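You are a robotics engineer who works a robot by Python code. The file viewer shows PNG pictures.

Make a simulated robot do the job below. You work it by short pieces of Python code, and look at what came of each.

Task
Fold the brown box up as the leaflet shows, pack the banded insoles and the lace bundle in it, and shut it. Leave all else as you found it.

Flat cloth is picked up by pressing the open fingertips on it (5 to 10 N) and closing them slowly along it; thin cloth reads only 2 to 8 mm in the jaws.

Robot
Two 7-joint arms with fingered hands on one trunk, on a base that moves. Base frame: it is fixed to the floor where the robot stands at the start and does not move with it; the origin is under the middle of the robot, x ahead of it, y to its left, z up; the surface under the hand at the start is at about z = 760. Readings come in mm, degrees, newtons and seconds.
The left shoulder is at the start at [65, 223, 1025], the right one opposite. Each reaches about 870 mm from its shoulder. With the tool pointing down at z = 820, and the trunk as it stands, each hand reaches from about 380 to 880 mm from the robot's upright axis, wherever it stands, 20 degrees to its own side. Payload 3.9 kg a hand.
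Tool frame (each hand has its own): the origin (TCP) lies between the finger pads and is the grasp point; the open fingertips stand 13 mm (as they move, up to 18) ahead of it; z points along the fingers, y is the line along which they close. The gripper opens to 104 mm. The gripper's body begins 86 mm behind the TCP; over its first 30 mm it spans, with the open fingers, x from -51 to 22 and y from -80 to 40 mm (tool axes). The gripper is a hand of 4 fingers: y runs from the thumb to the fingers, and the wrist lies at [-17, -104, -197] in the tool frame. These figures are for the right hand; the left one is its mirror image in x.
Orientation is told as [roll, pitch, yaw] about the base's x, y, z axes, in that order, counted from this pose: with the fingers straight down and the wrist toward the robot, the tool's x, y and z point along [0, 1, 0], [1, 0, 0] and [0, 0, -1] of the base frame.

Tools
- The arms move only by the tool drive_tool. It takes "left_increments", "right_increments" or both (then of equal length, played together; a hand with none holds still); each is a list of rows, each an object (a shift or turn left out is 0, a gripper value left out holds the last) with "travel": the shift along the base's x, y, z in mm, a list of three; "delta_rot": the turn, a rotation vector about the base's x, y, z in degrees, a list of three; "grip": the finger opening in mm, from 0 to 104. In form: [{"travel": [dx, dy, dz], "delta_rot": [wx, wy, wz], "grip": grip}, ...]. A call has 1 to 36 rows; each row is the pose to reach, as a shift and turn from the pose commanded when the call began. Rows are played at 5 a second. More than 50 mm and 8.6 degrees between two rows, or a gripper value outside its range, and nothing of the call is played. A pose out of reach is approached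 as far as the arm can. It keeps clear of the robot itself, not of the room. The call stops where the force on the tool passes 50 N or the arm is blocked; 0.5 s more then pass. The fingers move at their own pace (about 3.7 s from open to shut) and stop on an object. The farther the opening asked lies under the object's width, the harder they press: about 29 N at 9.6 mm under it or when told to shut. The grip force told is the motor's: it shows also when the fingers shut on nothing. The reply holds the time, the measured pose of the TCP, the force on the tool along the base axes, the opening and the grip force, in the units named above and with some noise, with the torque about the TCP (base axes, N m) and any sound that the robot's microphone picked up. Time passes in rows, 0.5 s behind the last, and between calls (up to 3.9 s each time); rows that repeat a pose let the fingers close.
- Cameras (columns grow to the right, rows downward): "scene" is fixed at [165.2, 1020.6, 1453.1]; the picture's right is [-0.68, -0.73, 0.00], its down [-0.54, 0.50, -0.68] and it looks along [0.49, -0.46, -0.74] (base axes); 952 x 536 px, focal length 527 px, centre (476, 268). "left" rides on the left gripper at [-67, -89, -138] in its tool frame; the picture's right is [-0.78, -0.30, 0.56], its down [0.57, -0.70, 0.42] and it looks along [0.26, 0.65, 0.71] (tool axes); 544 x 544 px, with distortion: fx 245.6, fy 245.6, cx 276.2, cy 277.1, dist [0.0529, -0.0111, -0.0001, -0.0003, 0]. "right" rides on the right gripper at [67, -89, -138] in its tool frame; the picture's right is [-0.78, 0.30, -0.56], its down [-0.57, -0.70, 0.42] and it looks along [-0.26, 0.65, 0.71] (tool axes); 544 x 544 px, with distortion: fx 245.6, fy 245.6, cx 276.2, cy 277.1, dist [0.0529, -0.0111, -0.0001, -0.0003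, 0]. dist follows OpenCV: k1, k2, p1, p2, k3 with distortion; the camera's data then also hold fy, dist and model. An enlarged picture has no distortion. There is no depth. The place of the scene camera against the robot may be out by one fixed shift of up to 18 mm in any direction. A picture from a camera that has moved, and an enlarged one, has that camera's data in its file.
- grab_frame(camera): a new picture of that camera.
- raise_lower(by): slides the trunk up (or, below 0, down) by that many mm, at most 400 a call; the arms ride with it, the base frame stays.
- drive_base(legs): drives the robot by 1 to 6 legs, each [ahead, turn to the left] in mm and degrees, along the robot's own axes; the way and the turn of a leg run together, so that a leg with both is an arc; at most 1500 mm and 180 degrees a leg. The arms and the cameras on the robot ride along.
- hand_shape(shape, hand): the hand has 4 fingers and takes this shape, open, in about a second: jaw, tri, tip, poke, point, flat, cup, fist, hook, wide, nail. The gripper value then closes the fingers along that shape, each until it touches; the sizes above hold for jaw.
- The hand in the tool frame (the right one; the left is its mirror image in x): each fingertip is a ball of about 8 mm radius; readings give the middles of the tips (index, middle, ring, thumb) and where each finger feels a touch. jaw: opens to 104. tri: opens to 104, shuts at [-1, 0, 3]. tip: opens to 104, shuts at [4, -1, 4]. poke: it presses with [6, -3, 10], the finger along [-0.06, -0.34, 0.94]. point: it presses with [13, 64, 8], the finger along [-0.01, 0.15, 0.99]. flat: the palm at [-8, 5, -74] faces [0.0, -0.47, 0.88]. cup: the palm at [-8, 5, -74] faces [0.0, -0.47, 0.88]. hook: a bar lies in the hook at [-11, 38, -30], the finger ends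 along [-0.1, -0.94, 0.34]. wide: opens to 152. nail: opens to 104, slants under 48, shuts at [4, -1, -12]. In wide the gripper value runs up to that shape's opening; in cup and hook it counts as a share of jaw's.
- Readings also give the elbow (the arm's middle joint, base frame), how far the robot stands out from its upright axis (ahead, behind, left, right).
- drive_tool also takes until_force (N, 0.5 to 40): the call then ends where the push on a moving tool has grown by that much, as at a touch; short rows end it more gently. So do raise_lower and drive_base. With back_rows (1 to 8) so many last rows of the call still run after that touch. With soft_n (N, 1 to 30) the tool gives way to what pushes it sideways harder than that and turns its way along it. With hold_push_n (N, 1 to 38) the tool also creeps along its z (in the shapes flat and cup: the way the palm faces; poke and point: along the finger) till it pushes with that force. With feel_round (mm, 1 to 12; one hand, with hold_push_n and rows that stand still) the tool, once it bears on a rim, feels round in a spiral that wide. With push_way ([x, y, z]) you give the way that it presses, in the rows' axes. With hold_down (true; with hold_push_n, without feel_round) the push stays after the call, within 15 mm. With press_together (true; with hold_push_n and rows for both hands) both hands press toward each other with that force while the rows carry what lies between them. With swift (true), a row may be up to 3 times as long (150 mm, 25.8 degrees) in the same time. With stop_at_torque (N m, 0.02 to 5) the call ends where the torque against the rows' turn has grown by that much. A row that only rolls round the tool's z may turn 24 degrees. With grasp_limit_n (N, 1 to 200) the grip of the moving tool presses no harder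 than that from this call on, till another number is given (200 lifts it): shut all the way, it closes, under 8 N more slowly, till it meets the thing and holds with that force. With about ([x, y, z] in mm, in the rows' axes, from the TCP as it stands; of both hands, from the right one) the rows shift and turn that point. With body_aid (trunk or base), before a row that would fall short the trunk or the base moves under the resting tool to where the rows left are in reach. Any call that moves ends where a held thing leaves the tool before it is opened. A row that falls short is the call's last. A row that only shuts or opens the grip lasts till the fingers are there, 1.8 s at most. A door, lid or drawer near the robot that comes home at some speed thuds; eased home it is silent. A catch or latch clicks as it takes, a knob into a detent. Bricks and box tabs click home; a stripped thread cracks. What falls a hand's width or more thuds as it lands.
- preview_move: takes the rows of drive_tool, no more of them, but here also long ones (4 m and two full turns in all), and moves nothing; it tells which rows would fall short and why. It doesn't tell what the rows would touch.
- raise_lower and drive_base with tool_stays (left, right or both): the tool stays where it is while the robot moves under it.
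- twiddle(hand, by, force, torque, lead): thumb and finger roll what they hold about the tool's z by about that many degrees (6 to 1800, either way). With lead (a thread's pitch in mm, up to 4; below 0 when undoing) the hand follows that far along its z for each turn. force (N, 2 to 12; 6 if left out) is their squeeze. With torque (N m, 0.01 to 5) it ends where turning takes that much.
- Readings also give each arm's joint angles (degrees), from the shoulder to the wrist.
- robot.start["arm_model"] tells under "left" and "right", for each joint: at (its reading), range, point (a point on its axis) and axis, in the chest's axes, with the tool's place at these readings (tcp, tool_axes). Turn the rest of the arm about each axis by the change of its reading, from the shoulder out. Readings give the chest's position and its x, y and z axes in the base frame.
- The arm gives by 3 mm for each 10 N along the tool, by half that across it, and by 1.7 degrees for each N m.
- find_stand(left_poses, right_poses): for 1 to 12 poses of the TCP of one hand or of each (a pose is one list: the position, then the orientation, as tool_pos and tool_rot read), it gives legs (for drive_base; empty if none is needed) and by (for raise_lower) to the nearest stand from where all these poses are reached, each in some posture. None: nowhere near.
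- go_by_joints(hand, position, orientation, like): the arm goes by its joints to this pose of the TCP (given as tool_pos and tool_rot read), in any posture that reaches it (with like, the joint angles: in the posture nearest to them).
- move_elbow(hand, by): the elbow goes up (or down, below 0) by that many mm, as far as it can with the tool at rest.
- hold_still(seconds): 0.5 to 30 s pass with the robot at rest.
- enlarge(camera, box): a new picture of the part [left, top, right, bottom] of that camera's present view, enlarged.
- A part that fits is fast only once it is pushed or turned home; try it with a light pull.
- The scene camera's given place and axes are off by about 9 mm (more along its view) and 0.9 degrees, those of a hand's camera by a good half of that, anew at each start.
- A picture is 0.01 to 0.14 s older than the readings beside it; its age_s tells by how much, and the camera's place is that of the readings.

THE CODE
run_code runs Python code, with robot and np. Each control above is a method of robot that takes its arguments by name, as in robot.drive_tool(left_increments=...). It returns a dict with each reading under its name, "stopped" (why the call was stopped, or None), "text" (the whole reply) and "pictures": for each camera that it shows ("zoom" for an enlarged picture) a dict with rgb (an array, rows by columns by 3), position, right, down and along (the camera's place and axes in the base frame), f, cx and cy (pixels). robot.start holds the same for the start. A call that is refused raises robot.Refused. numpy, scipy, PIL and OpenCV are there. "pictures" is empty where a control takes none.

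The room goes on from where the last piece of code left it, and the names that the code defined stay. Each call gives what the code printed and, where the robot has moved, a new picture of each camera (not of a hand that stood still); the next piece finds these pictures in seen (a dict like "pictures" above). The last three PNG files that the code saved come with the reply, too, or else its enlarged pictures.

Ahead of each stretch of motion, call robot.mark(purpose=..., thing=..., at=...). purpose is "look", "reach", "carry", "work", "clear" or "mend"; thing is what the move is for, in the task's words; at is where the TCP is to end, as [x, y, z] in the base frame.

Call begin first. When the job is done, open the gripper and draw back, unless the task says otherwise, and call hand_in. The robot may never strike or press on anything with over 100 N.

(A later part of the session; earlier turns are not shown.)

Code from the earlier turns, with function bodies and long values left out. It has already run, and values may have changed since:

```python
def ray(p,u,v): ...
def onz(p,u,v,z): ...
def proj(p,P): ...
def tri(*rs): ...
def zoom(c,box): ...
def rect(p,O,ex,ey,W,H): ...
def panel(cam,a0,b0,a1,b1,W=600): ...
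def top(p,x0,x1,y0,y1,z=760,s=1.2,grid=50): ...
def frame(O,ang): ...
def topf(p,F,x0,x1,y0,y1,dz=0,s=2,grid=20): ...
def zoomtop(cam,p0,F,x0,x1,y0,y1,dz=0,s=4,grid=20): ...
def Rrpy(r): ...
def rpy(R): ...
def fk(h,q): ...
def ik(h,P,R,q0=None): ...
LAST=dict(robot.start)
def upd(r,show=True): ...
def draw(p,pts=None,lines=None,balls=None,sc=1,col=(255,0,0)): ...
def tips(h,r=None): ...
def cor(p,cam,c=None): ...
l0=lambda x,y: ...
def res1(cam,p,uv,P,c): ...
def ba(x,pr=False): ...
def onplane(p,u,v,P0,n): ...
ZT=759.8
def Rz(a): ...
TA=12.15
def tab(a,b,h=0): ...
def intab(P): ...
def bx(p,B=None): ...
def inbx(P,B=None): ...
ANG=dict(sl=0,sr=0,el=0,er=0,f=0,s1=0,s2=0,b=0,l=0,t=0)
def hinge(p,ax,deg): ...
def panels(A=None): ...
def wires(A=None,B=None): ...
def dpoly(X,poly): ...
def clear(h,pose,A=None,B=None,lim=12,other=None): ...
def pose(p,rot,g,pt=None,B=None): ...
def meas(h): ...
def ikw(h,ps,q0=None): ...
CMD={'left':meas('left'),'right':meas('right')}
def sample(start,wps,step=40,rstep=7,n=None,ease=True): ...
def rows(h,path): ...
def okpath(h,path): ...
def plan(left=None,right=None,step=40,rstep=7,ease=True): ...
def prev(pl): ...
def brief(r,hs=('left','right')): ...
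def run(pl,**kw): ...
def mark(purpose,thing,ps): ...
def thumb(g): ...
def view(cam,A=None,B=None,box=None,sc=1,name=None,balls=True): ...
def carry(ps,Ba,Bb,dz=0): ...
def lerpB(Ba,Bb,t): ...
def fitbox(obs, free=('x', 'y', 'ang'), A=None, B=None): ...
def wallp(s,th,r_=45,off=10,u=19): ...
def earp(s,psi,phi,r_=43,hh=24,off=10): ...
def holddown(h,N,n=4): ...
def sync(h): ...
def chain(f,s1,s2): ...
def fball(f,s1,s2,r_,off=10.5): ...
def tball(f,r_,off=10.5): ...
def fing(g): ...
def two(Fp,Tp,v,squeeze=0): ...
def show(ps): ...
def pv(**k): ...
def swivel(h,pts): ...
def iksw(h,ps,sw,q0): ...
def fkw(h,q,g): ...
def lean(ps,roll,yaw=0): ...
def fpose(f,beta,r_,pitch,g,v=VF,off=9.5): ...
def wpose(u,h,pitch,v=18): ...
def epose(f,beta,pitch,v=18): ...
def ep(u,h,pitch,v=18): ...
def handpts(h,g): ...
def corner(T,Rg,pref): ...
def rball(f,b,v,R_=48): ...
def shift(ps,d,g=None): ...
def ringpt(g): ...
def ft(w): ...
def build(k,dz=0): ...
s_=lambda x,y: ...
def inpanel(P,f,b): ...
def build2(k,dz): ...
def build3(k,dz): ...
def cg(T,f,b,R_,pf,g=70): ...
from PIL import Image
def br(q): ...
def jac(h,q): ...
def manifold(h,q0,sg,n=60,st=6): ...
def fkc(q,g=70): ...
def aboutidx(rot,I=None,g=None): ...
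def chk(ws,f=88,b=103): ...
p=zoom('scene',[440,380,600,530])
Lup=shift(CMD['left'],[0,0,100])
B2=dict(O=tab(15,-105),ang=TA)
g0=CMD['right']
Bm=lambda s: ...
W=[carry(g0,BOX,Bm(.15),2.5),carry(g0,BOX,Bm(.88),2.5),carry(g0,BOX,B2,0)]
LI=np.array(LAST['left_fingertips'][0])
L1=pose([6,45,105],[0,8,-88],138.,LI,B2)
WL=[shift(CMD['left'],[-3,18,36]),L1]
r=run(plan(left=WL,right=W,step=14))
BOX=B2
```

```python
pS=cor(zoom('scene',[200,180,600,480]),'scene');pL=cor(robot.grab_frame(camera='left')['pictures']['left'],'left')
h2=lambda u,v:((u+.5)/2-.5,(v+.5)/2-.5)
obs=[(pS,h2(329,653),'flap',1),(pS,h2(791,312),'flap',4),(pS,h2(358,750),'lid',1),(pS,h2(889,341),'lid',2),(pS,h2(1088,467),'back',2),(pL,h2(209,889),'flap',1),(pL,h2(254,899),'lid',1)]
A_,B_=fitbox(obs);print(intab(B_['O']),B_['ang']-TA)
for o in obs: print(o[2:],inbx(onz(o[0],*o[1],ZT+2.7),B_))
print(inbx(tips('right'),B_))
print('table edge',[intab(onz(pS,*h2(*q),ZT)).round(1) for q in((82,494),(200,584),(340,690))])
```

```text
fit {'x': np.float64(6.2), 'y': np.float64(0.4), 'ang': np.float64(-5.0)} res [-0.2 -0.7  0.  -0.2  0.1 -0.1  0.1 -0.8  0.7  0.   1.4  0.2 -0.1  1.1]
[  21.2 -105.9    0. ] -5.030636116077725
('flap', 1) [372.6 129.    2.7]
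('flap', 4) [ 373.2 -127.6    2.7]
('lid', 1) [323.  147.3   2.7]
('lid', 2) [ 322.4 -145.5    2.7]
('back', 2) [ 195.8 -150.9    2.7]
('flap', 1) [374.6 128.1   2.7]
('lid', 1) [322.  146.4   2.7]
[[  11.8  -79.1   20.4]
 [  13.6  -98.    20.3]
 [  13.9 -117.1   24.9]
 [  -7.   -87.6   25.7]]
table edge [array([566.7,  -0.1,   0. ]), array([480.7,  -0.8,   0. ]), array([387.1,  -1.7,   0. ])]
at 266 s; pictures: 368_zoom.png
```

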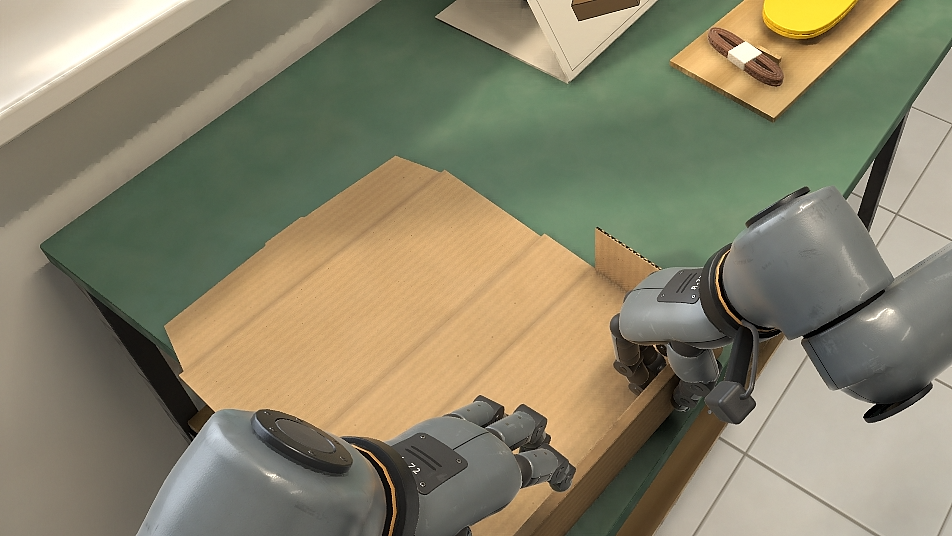

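```python
BOX=B_;CMD['right']=(meas('right')[0],CMD['right'][1],0.)
w=shift(lean(CMD['right'],0,7.5),[4,-6,0])
mark('carry','brown box',w);r=run(plan(right=[w],rstep=2.2))
w=shift(CMD['right'],[0,0,-11]);mark('work','brown box',w)
r=run(plan(right=[w],step=2,ease=False),until_force=24)
pS=cor(zoom('scene',[200,180,600,480]),'scene');pL=cor(robot.grab_frame(camera='left')['pictures']['left'],'left')
Image.fromarray(draw(pS,sc=2)).save('/tmp/a.png');Image.fromarray(draw(pL,sc=2)).save('/tmp/b.png')
```

```text
t 267.0 stopped: None {'right_touch': [[8.4, 8.5, 4.5], [-11.3, 5.9, 5.3], [-30.4, 2.1, 0.4], [-0.5, -1.8, -0.3]], "right joints allow a turn about the tool's z of": [120.0, -150.0]}
  left box [  1.7 122.7 108.4] rot [  0.1   8.1 -83.1] F(box) [-1.1  0.4  0.4] gap 137.6 gf 0.0 err [0.4 0.6 1.1]
    tips [[-4.0, 46.3, 106.0], [22.0, 46.6, 104.6], [47.4, 50.5, 107.5], [-7.3, 198.7, 127.8]] q [ 101.   59. -126.   80.  -22.   49.   91.]
  right box [  3.7 -92.6  25.6] rot [ 0.1  9.6 12.2] F(box) [ 0.3 -0.4  0.3] gap 8.4 gf 28.4 err [-0.1  1.6 -0.6]
    tips [[14.4, -82.0, 19.8], [16.4, -100.7, 19.9], [19.1, -119.9, 24.2], [-4.7, -93.7, 26.2]] q [ 41.  41. -58. 109.  32. -80.  63.]
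t 268.6 stopped: None {'right_touch': [[8.4, 8.6, 4.5], [-10.7, 5.9, 3.8], [-30.3, 2.9, 0.1], [-0.2, -3.0, 0.5]], "right joints allow a turn about the tool's z of": [110.0, -150.0]}
  left box [ -1.6 122.  109.7] rot [  0.2   8.1 -83.1] F(box) [-0.7  0.8  0.3] gap 137.6 gf 0.1 err [-2.9 -0.1  2.4]
    tips [[-7.3, 45.7, 107.2], [18.7, 45.9, 105.9], [44.1, 49.8, 108.8], [-10.7, 198.0, 129.1]] q [ 101.   59. -126.   80.  -22.   49.   91.]
  right box [  4.8 -92.9  24.6] rot [ 0.4  9.4 12.1] F(box) [-2.2 -1.4 19. ] gap 8.6 gf 28.9 err [0. 0. 0.]
    tips [[13.8, -82.7, 19.5], [17.3, -100.8, 19.6], [20.2, -120.2, 23.1], [-3.5, -93.9, 25.2]] q [ 41.  40. -58. 108.  32. -79.  63.]
at 269 s; pictures: scene, right, a.png, b.png
```

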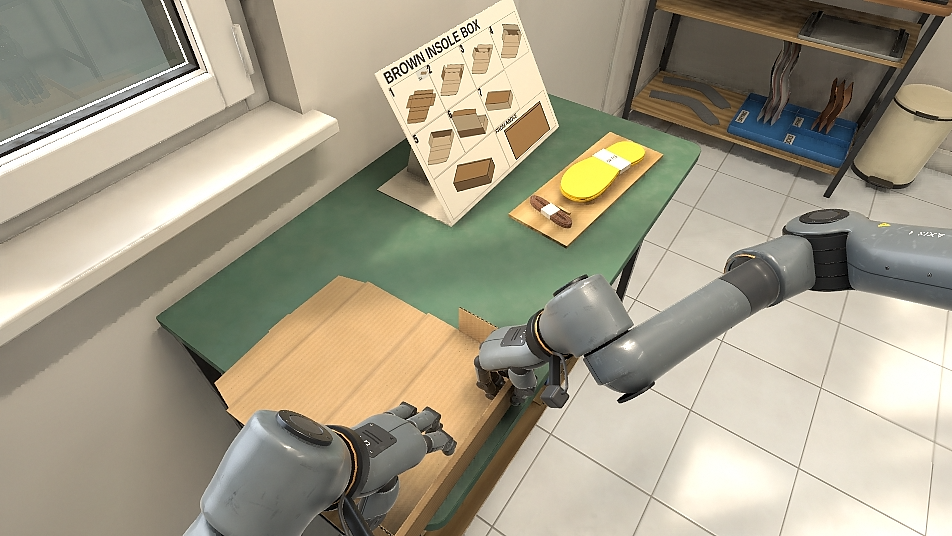

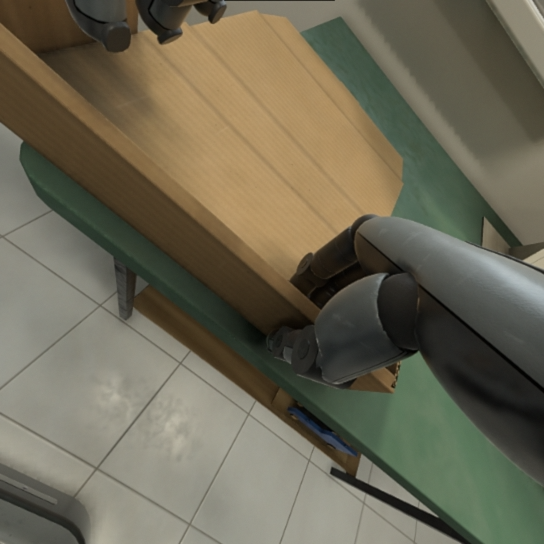

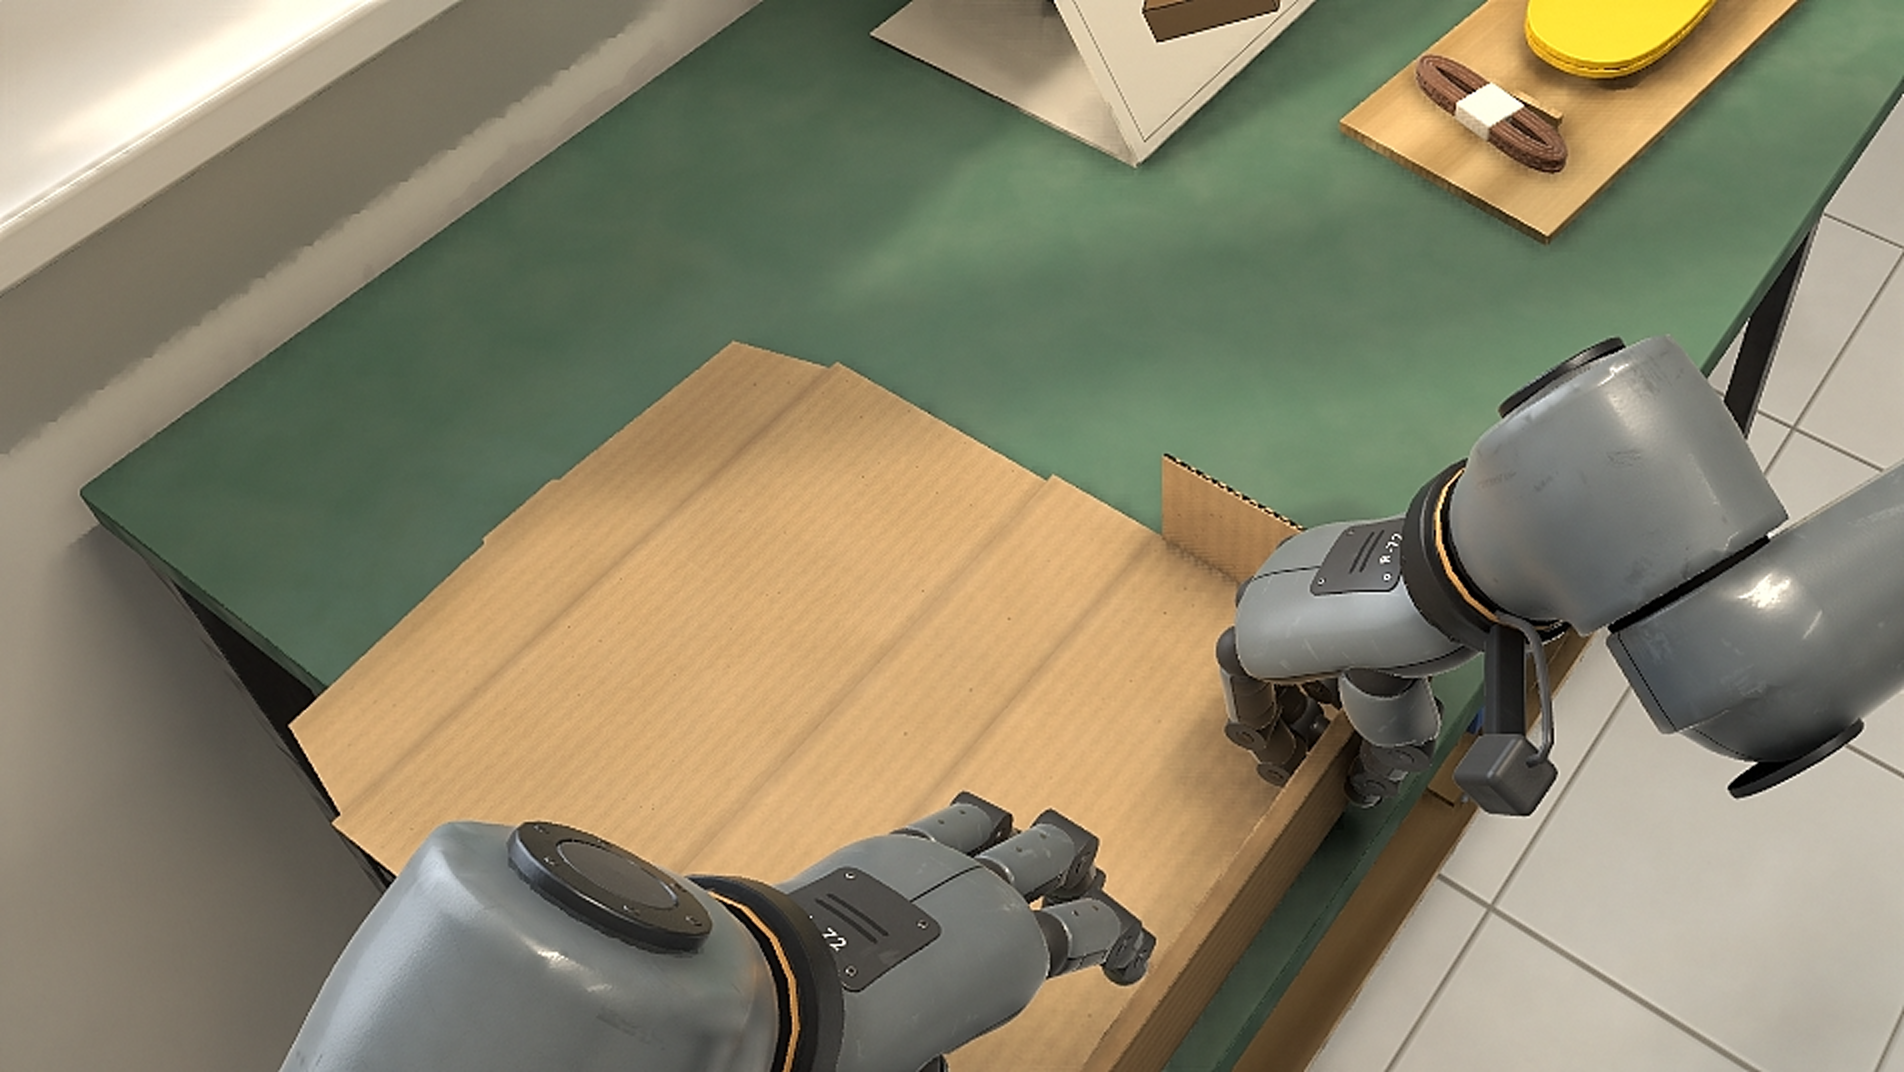

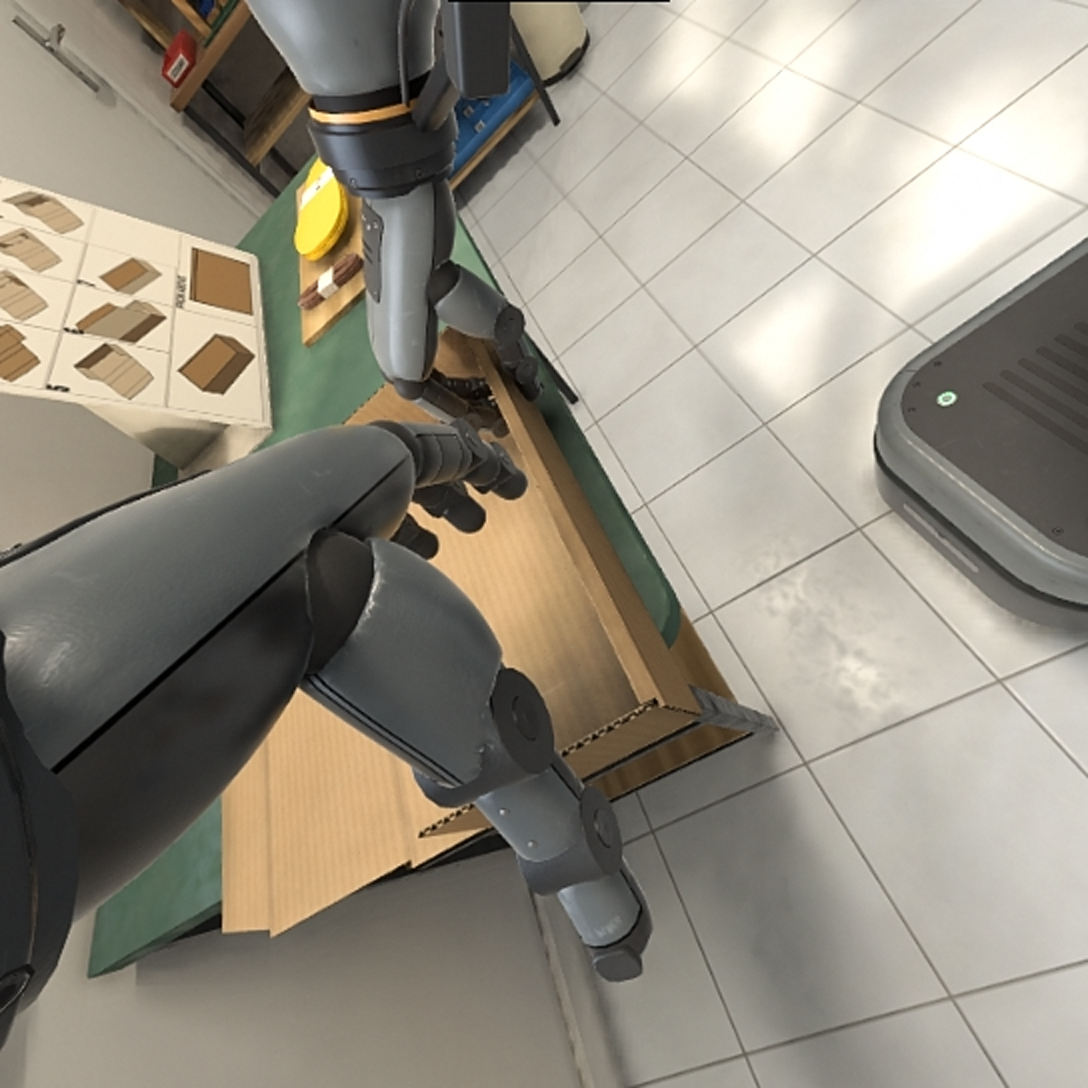

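```python
print([k for k in r.keys() if k not in LAST or 'sound' in k],[k for k in robot.start.keys()])
obs=[(pS,h2(288,725),'flap',1),(pS,h2(734,342),'flap',4),(pS,h2(331,823),'lid',1),(pS,h2(838,362),'lid',2),(pS,h2(1054,475),'back',2),(pL,h2(223,933),'flap',1),(pL,h2(273,937),'lid',1),(pL,h2(413,870),'back',1)]
A_,BOX=fitbox(obs);print(intab(BOX['O']),BOX['ang']-TA)
ANG.update(sl=87,sr=87)
pL2=view('left',box=[280,300,380,400],sc=2,name='/tmp/a.png')
Image.fromarray(draw(pL2,sc=2)).save('/tmp/b.png')
view('right',sc=2,name='/tmp/c.png');brief(r)
```

```text
[] ['stopped', 'text', 'clock', 'left_tool_pos', 'left_tool_rot', 'left_ft_force', 'left_ft_torque', 'left_finger_gap', 'left_grasp_force', 'left_shape', 'left_fingertips', 'left_joint angles', 'left_elbow', 'right_tool_pos', 'right_tool_rot', 'right_ft_force', 'right_ft_torque', 'right_finger_gap', 'right_grasp_force', 'right_shape', 'right_fingertips', 'right_joint angles', 'right_elbow', 'trunk travel left (down, up)', 'robot x, y, heading', 'stands out', 'chest position', 'chest axes', 'pictures', 'arm_model']
fit {'x': np.float64(-4.1), 'y': np.float64(-3.8), 'ang': np.float64(5.3)} res [-0.7 -0.1 -0.4  0.3 -1.2  0.1 -0.8  0.9 -0.7  1.3  0.8 -2.  -0.8 -0.7
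  0.3 -1. ]
[  16.4 -108.7    0. ] 0.2867942973237749
t 268.6 stopped: None {'right_touch': [[8.4, 8.6, 4.5], [-10.7, 5.9, 3.8], [-30.3, 2.9, 0.1], [-0.2, -3.0, 0.5]], "right joints allow a turn about the tool's z of": [110.0, -150.0]}
  left box [ 14.5 124.4 109.7] rot [  0.2   8.1 -88.4] F(box) [-0.6  0.9  0.3] gap 137.6 gf 0.1 err [-2.9  0.2  2.4]
    tips [[1.7, 49.0, 107.2], [27.6, 46.8, 105.9], [53.3, 48.3, 108.8], [12.5, 200.9, 129.1]] q [ 101.   59. -126.   80.  -22.   49.   91.]
  right box [  1.  -90.1  24.6] rot [0.4 9.4 6.8] F(box) [-2.3 -1.2 19. ] gap 8.6 gf 28.9 err [0. 0. 0.]
    tips [[10.9, -80.8, 19.5], [12.7, -99.1, 19.6], [13.7, -118.7, 23.1], [-7.4, -90.4, 25.2]] q [ 41.  40. -58. 108.  32. -79.  63.]
at 269 s; pictures: a.png, b.png, c.png
```

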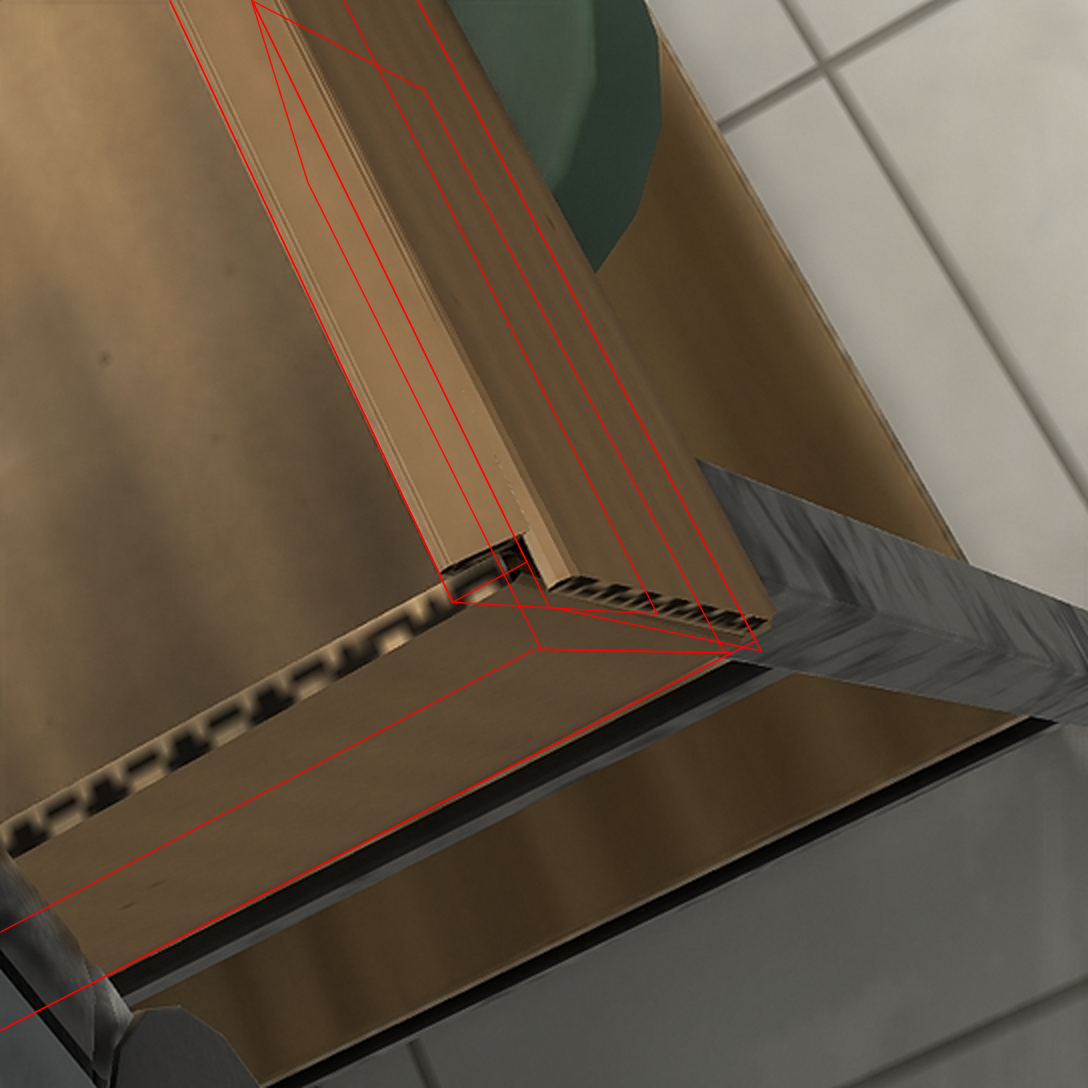

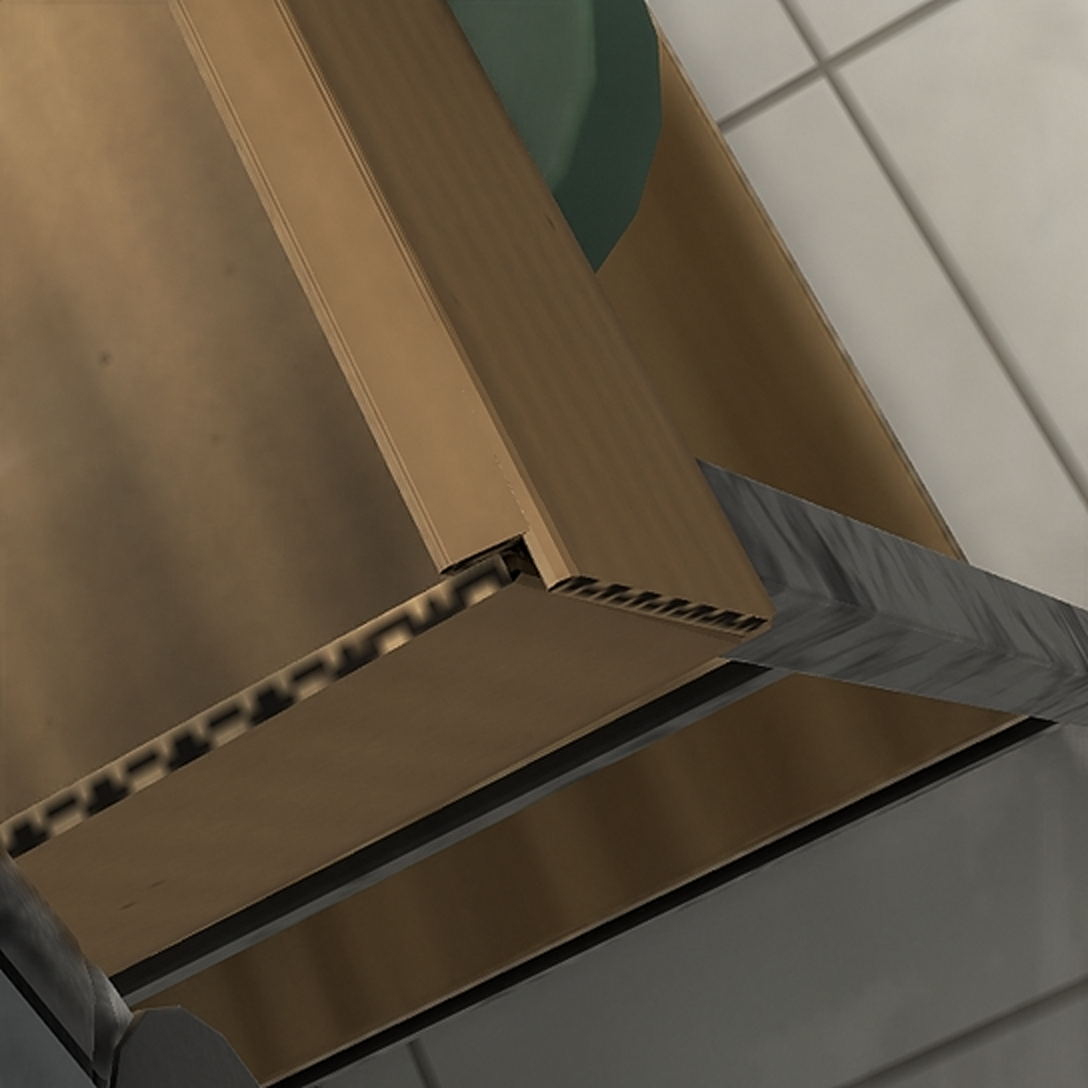

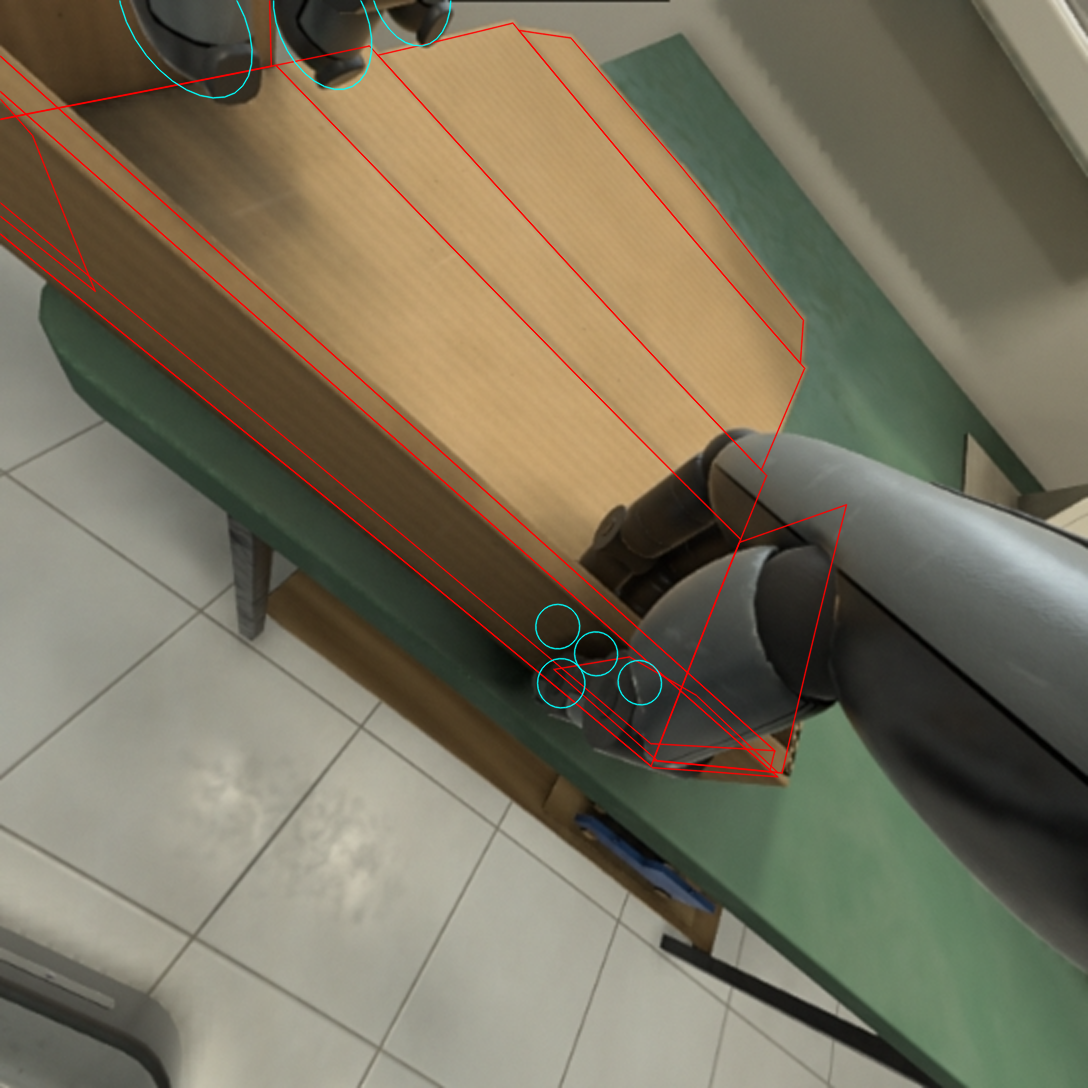

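```python
W=[pose([7.5,45,78],[0,8,-88],138.,LI),pose([7.5,45,54],[0,8,-88],138.,LI)]
print(pv(left=W),clear('left',W[1],other=CMD['right']))
mark('reach','brown box',W[0]);r=run(plan(left=W[:1],step=10))
mark('work','brown box',W[1]);r=run(plan(left=W[1:],step=2.5,ease=False),until_force=28)
pL2=view('left',box=[250,200,450,400],sc=2,name='/tmp/a.png');view('right',box=[0,0,220,220],sc=2,name='/tmp/c.png');
```

```text
2/1 every row is in reach ['front-index 2', 'strip-index -4', 'inner-index -5']
t 270.4 stopped: None {'right_touch': [[7.7, 7.9, 4.3], [-11.5, 5.5, 2.9], [-29.9, 2.3, -0.1], [0.1, -2.9, -0.3]], "left joints allow a turn about the tool's z of": [290.0, -40.0]}
  left box [ 18.6 122.2  82.3] rot [  0.1   8.1 -88. ] F(box) [-1.  0.  1.] gap 137.6 gf 0.1 err [-1.   1.6  2. ]
    tips [[6.4, 46.6, 79.9], [32.3, 44.7, 78.5], [57.9, 46.4, 81.4], [16.1, 198.7, 101.7]] q [  98.   56. -125.   78.  -22.   47.   90.]
  right box [  1.1 -90.1  24.1] rot [0.3 9.3 6.9] F(box) [-3.  -0.4 16.3] gap 10.1 gf 29.5 err [ 0.1 -0.  -0.5]
    tips [[11.0, -80.8, 19.0], [12.9, -99.9, 19.8], [13.9, -118.7, 22.6], [-7.3, -90.4, 24.7]] q [ 41.  40. -58. 108.  32. -79.  63.]
t 273.0 stopped: None {'left_touch': [[-16.9, 83.3, -5.3], None, None, None], 'right_touch': [[8.1, 7.3, 3.8], [-10.6, 6.3, 3.7], [-29.9, 3.2, -0.1], [0.4, -2.9, 0.3]], "left joints allow a turn about the tool's z of": [290.0, -40.0]}
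  left box [ 19.4 120.8  68.1] rot [  0.1   5.5 -88. ] F(box) [-1.2  6.8 18.1] gap 138.2 gf 0.0 err [0. 0. 0.]
    tips [[8.0, 42.4, 70.8], [33.0, 43.2, 67.8], [58.7, 45.0, 70.7], [16.8, 198.1, 84.0]] q [  94.   56. -123.   77.  -20.   47.   86.]
  right box [  1.  -90.1  24.3] rot [0.2 9.2 7. ] F(box) [ 0.3 -1.7 14.6] gap 9.4 gf 28.9 err [ 0.   0.  -0.3]
    tips [[10.9, -80.8, 19.2], [13.2, -100.1, 19.9], [13.9, -118.6, 22.9], [-7.4, -90.4, 24.9]] q [ 41.  40. -58. 108.  32. -79.  63.]
at 273 s; pictures: scene, left, a.png, c.png
```

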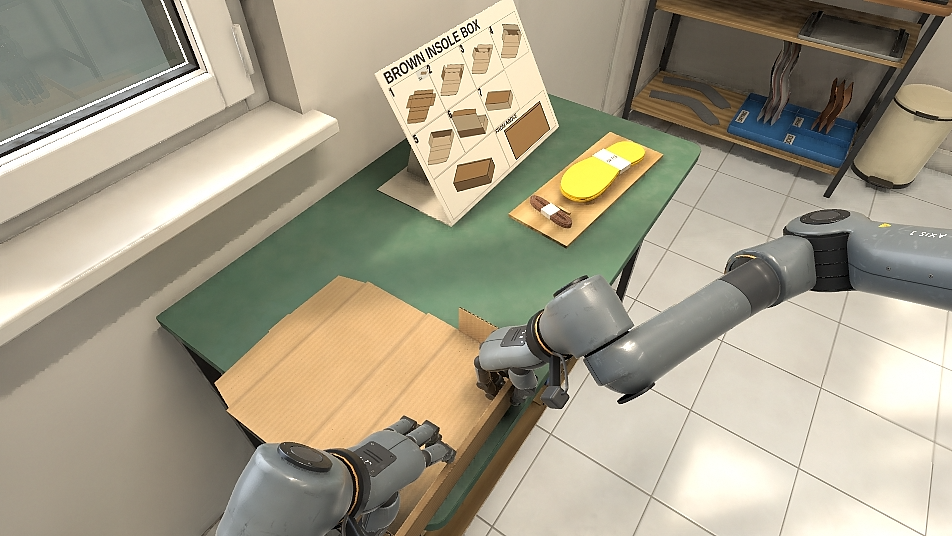

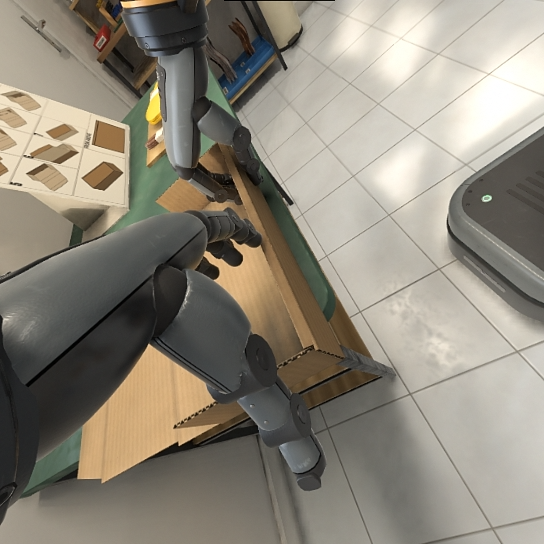

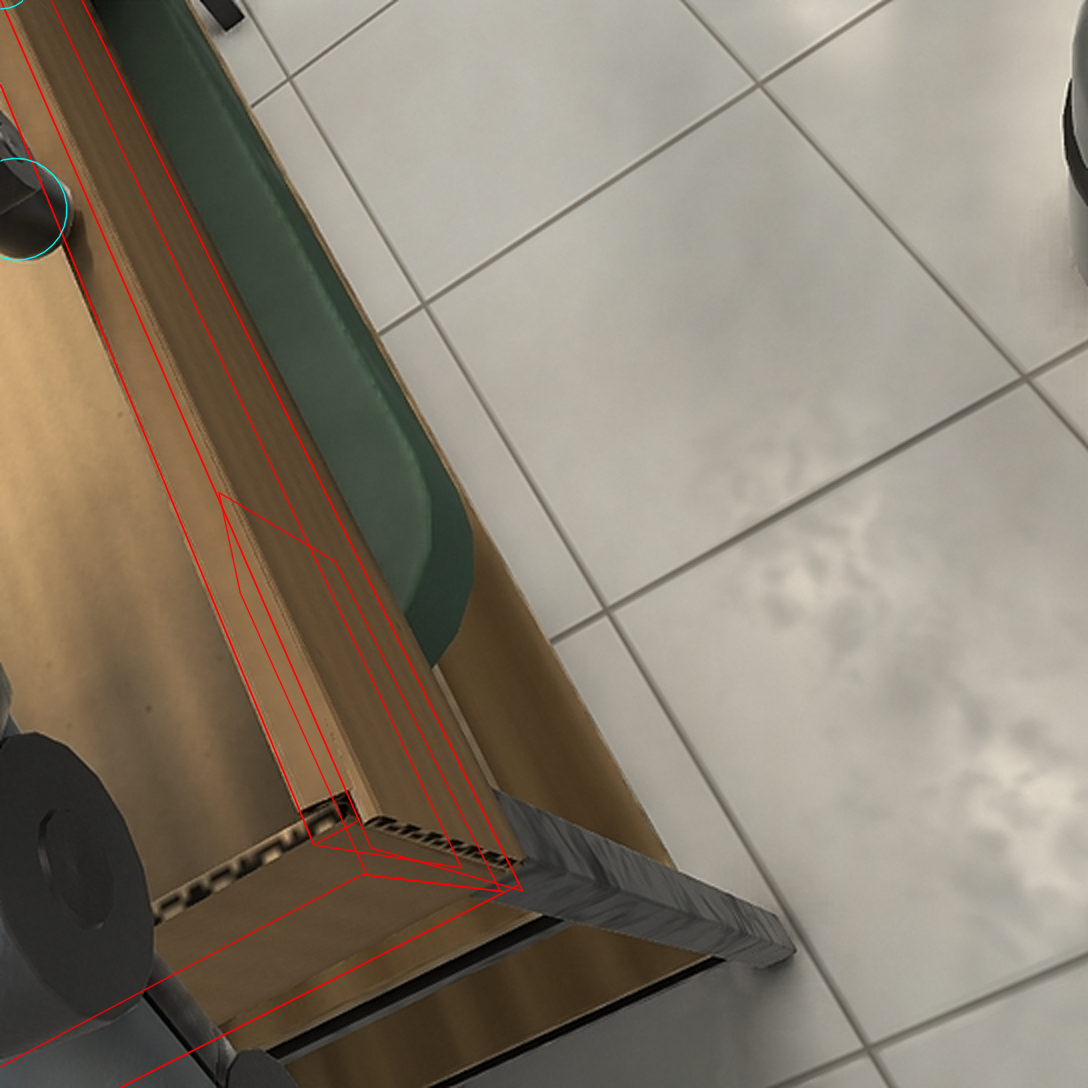

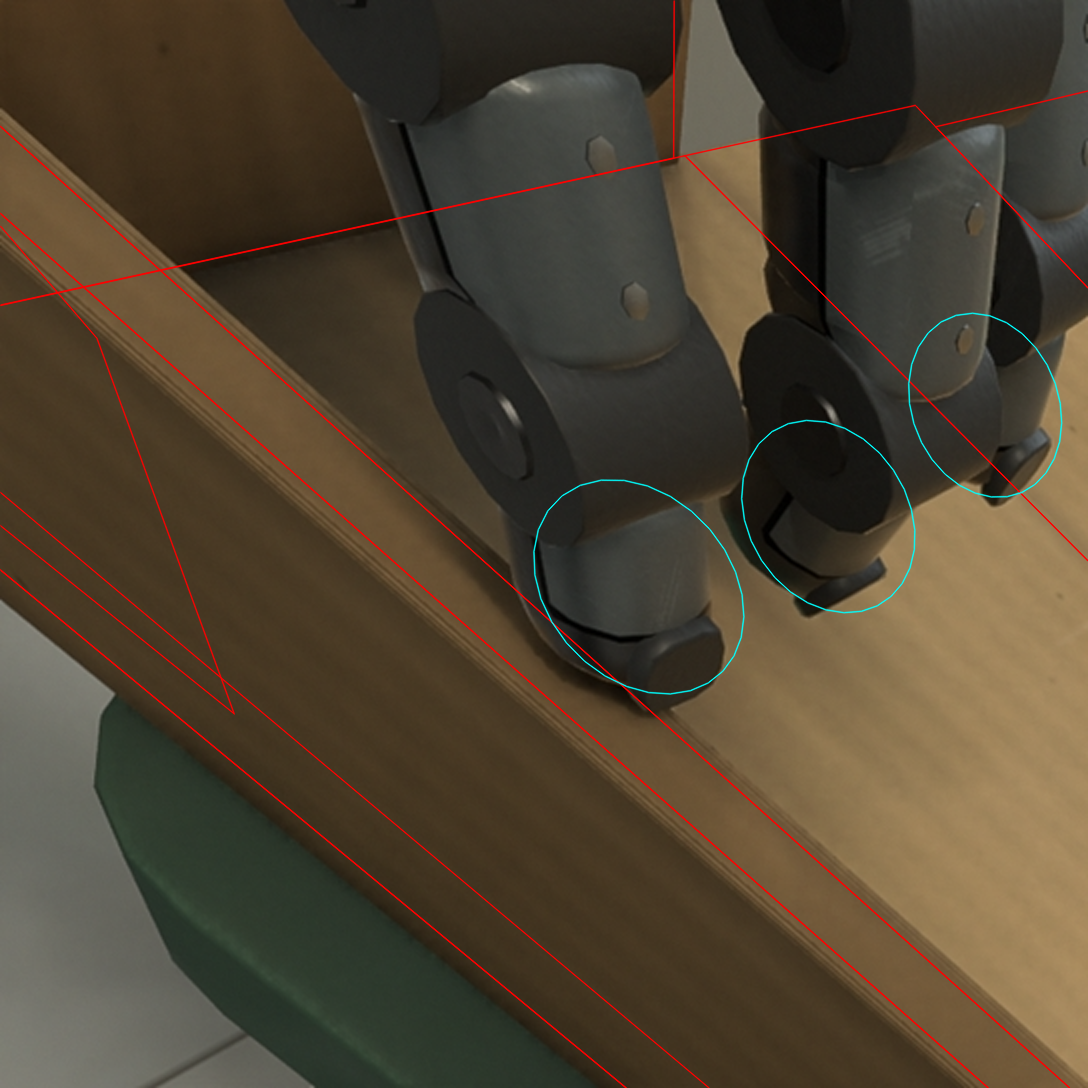

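```python
def big(cam,box,name,g=0.7,sc=2):
    p=cor(zoom(cam,box),cam);Image.fromarray(draw(p,sc=sc)).point(lambda x:255*(x/255)**g).save(name);return p
pL3=big('left',[285,320,355,390],'/tmp/a.png');pR3=big('right',[355,350,415,410],'/tmp/b.png');pS3=big('scene',[430,280,570,420],'/tmp/c.png')
```

```text
at 273 s; pictures: a.png, b.png, c.png
```

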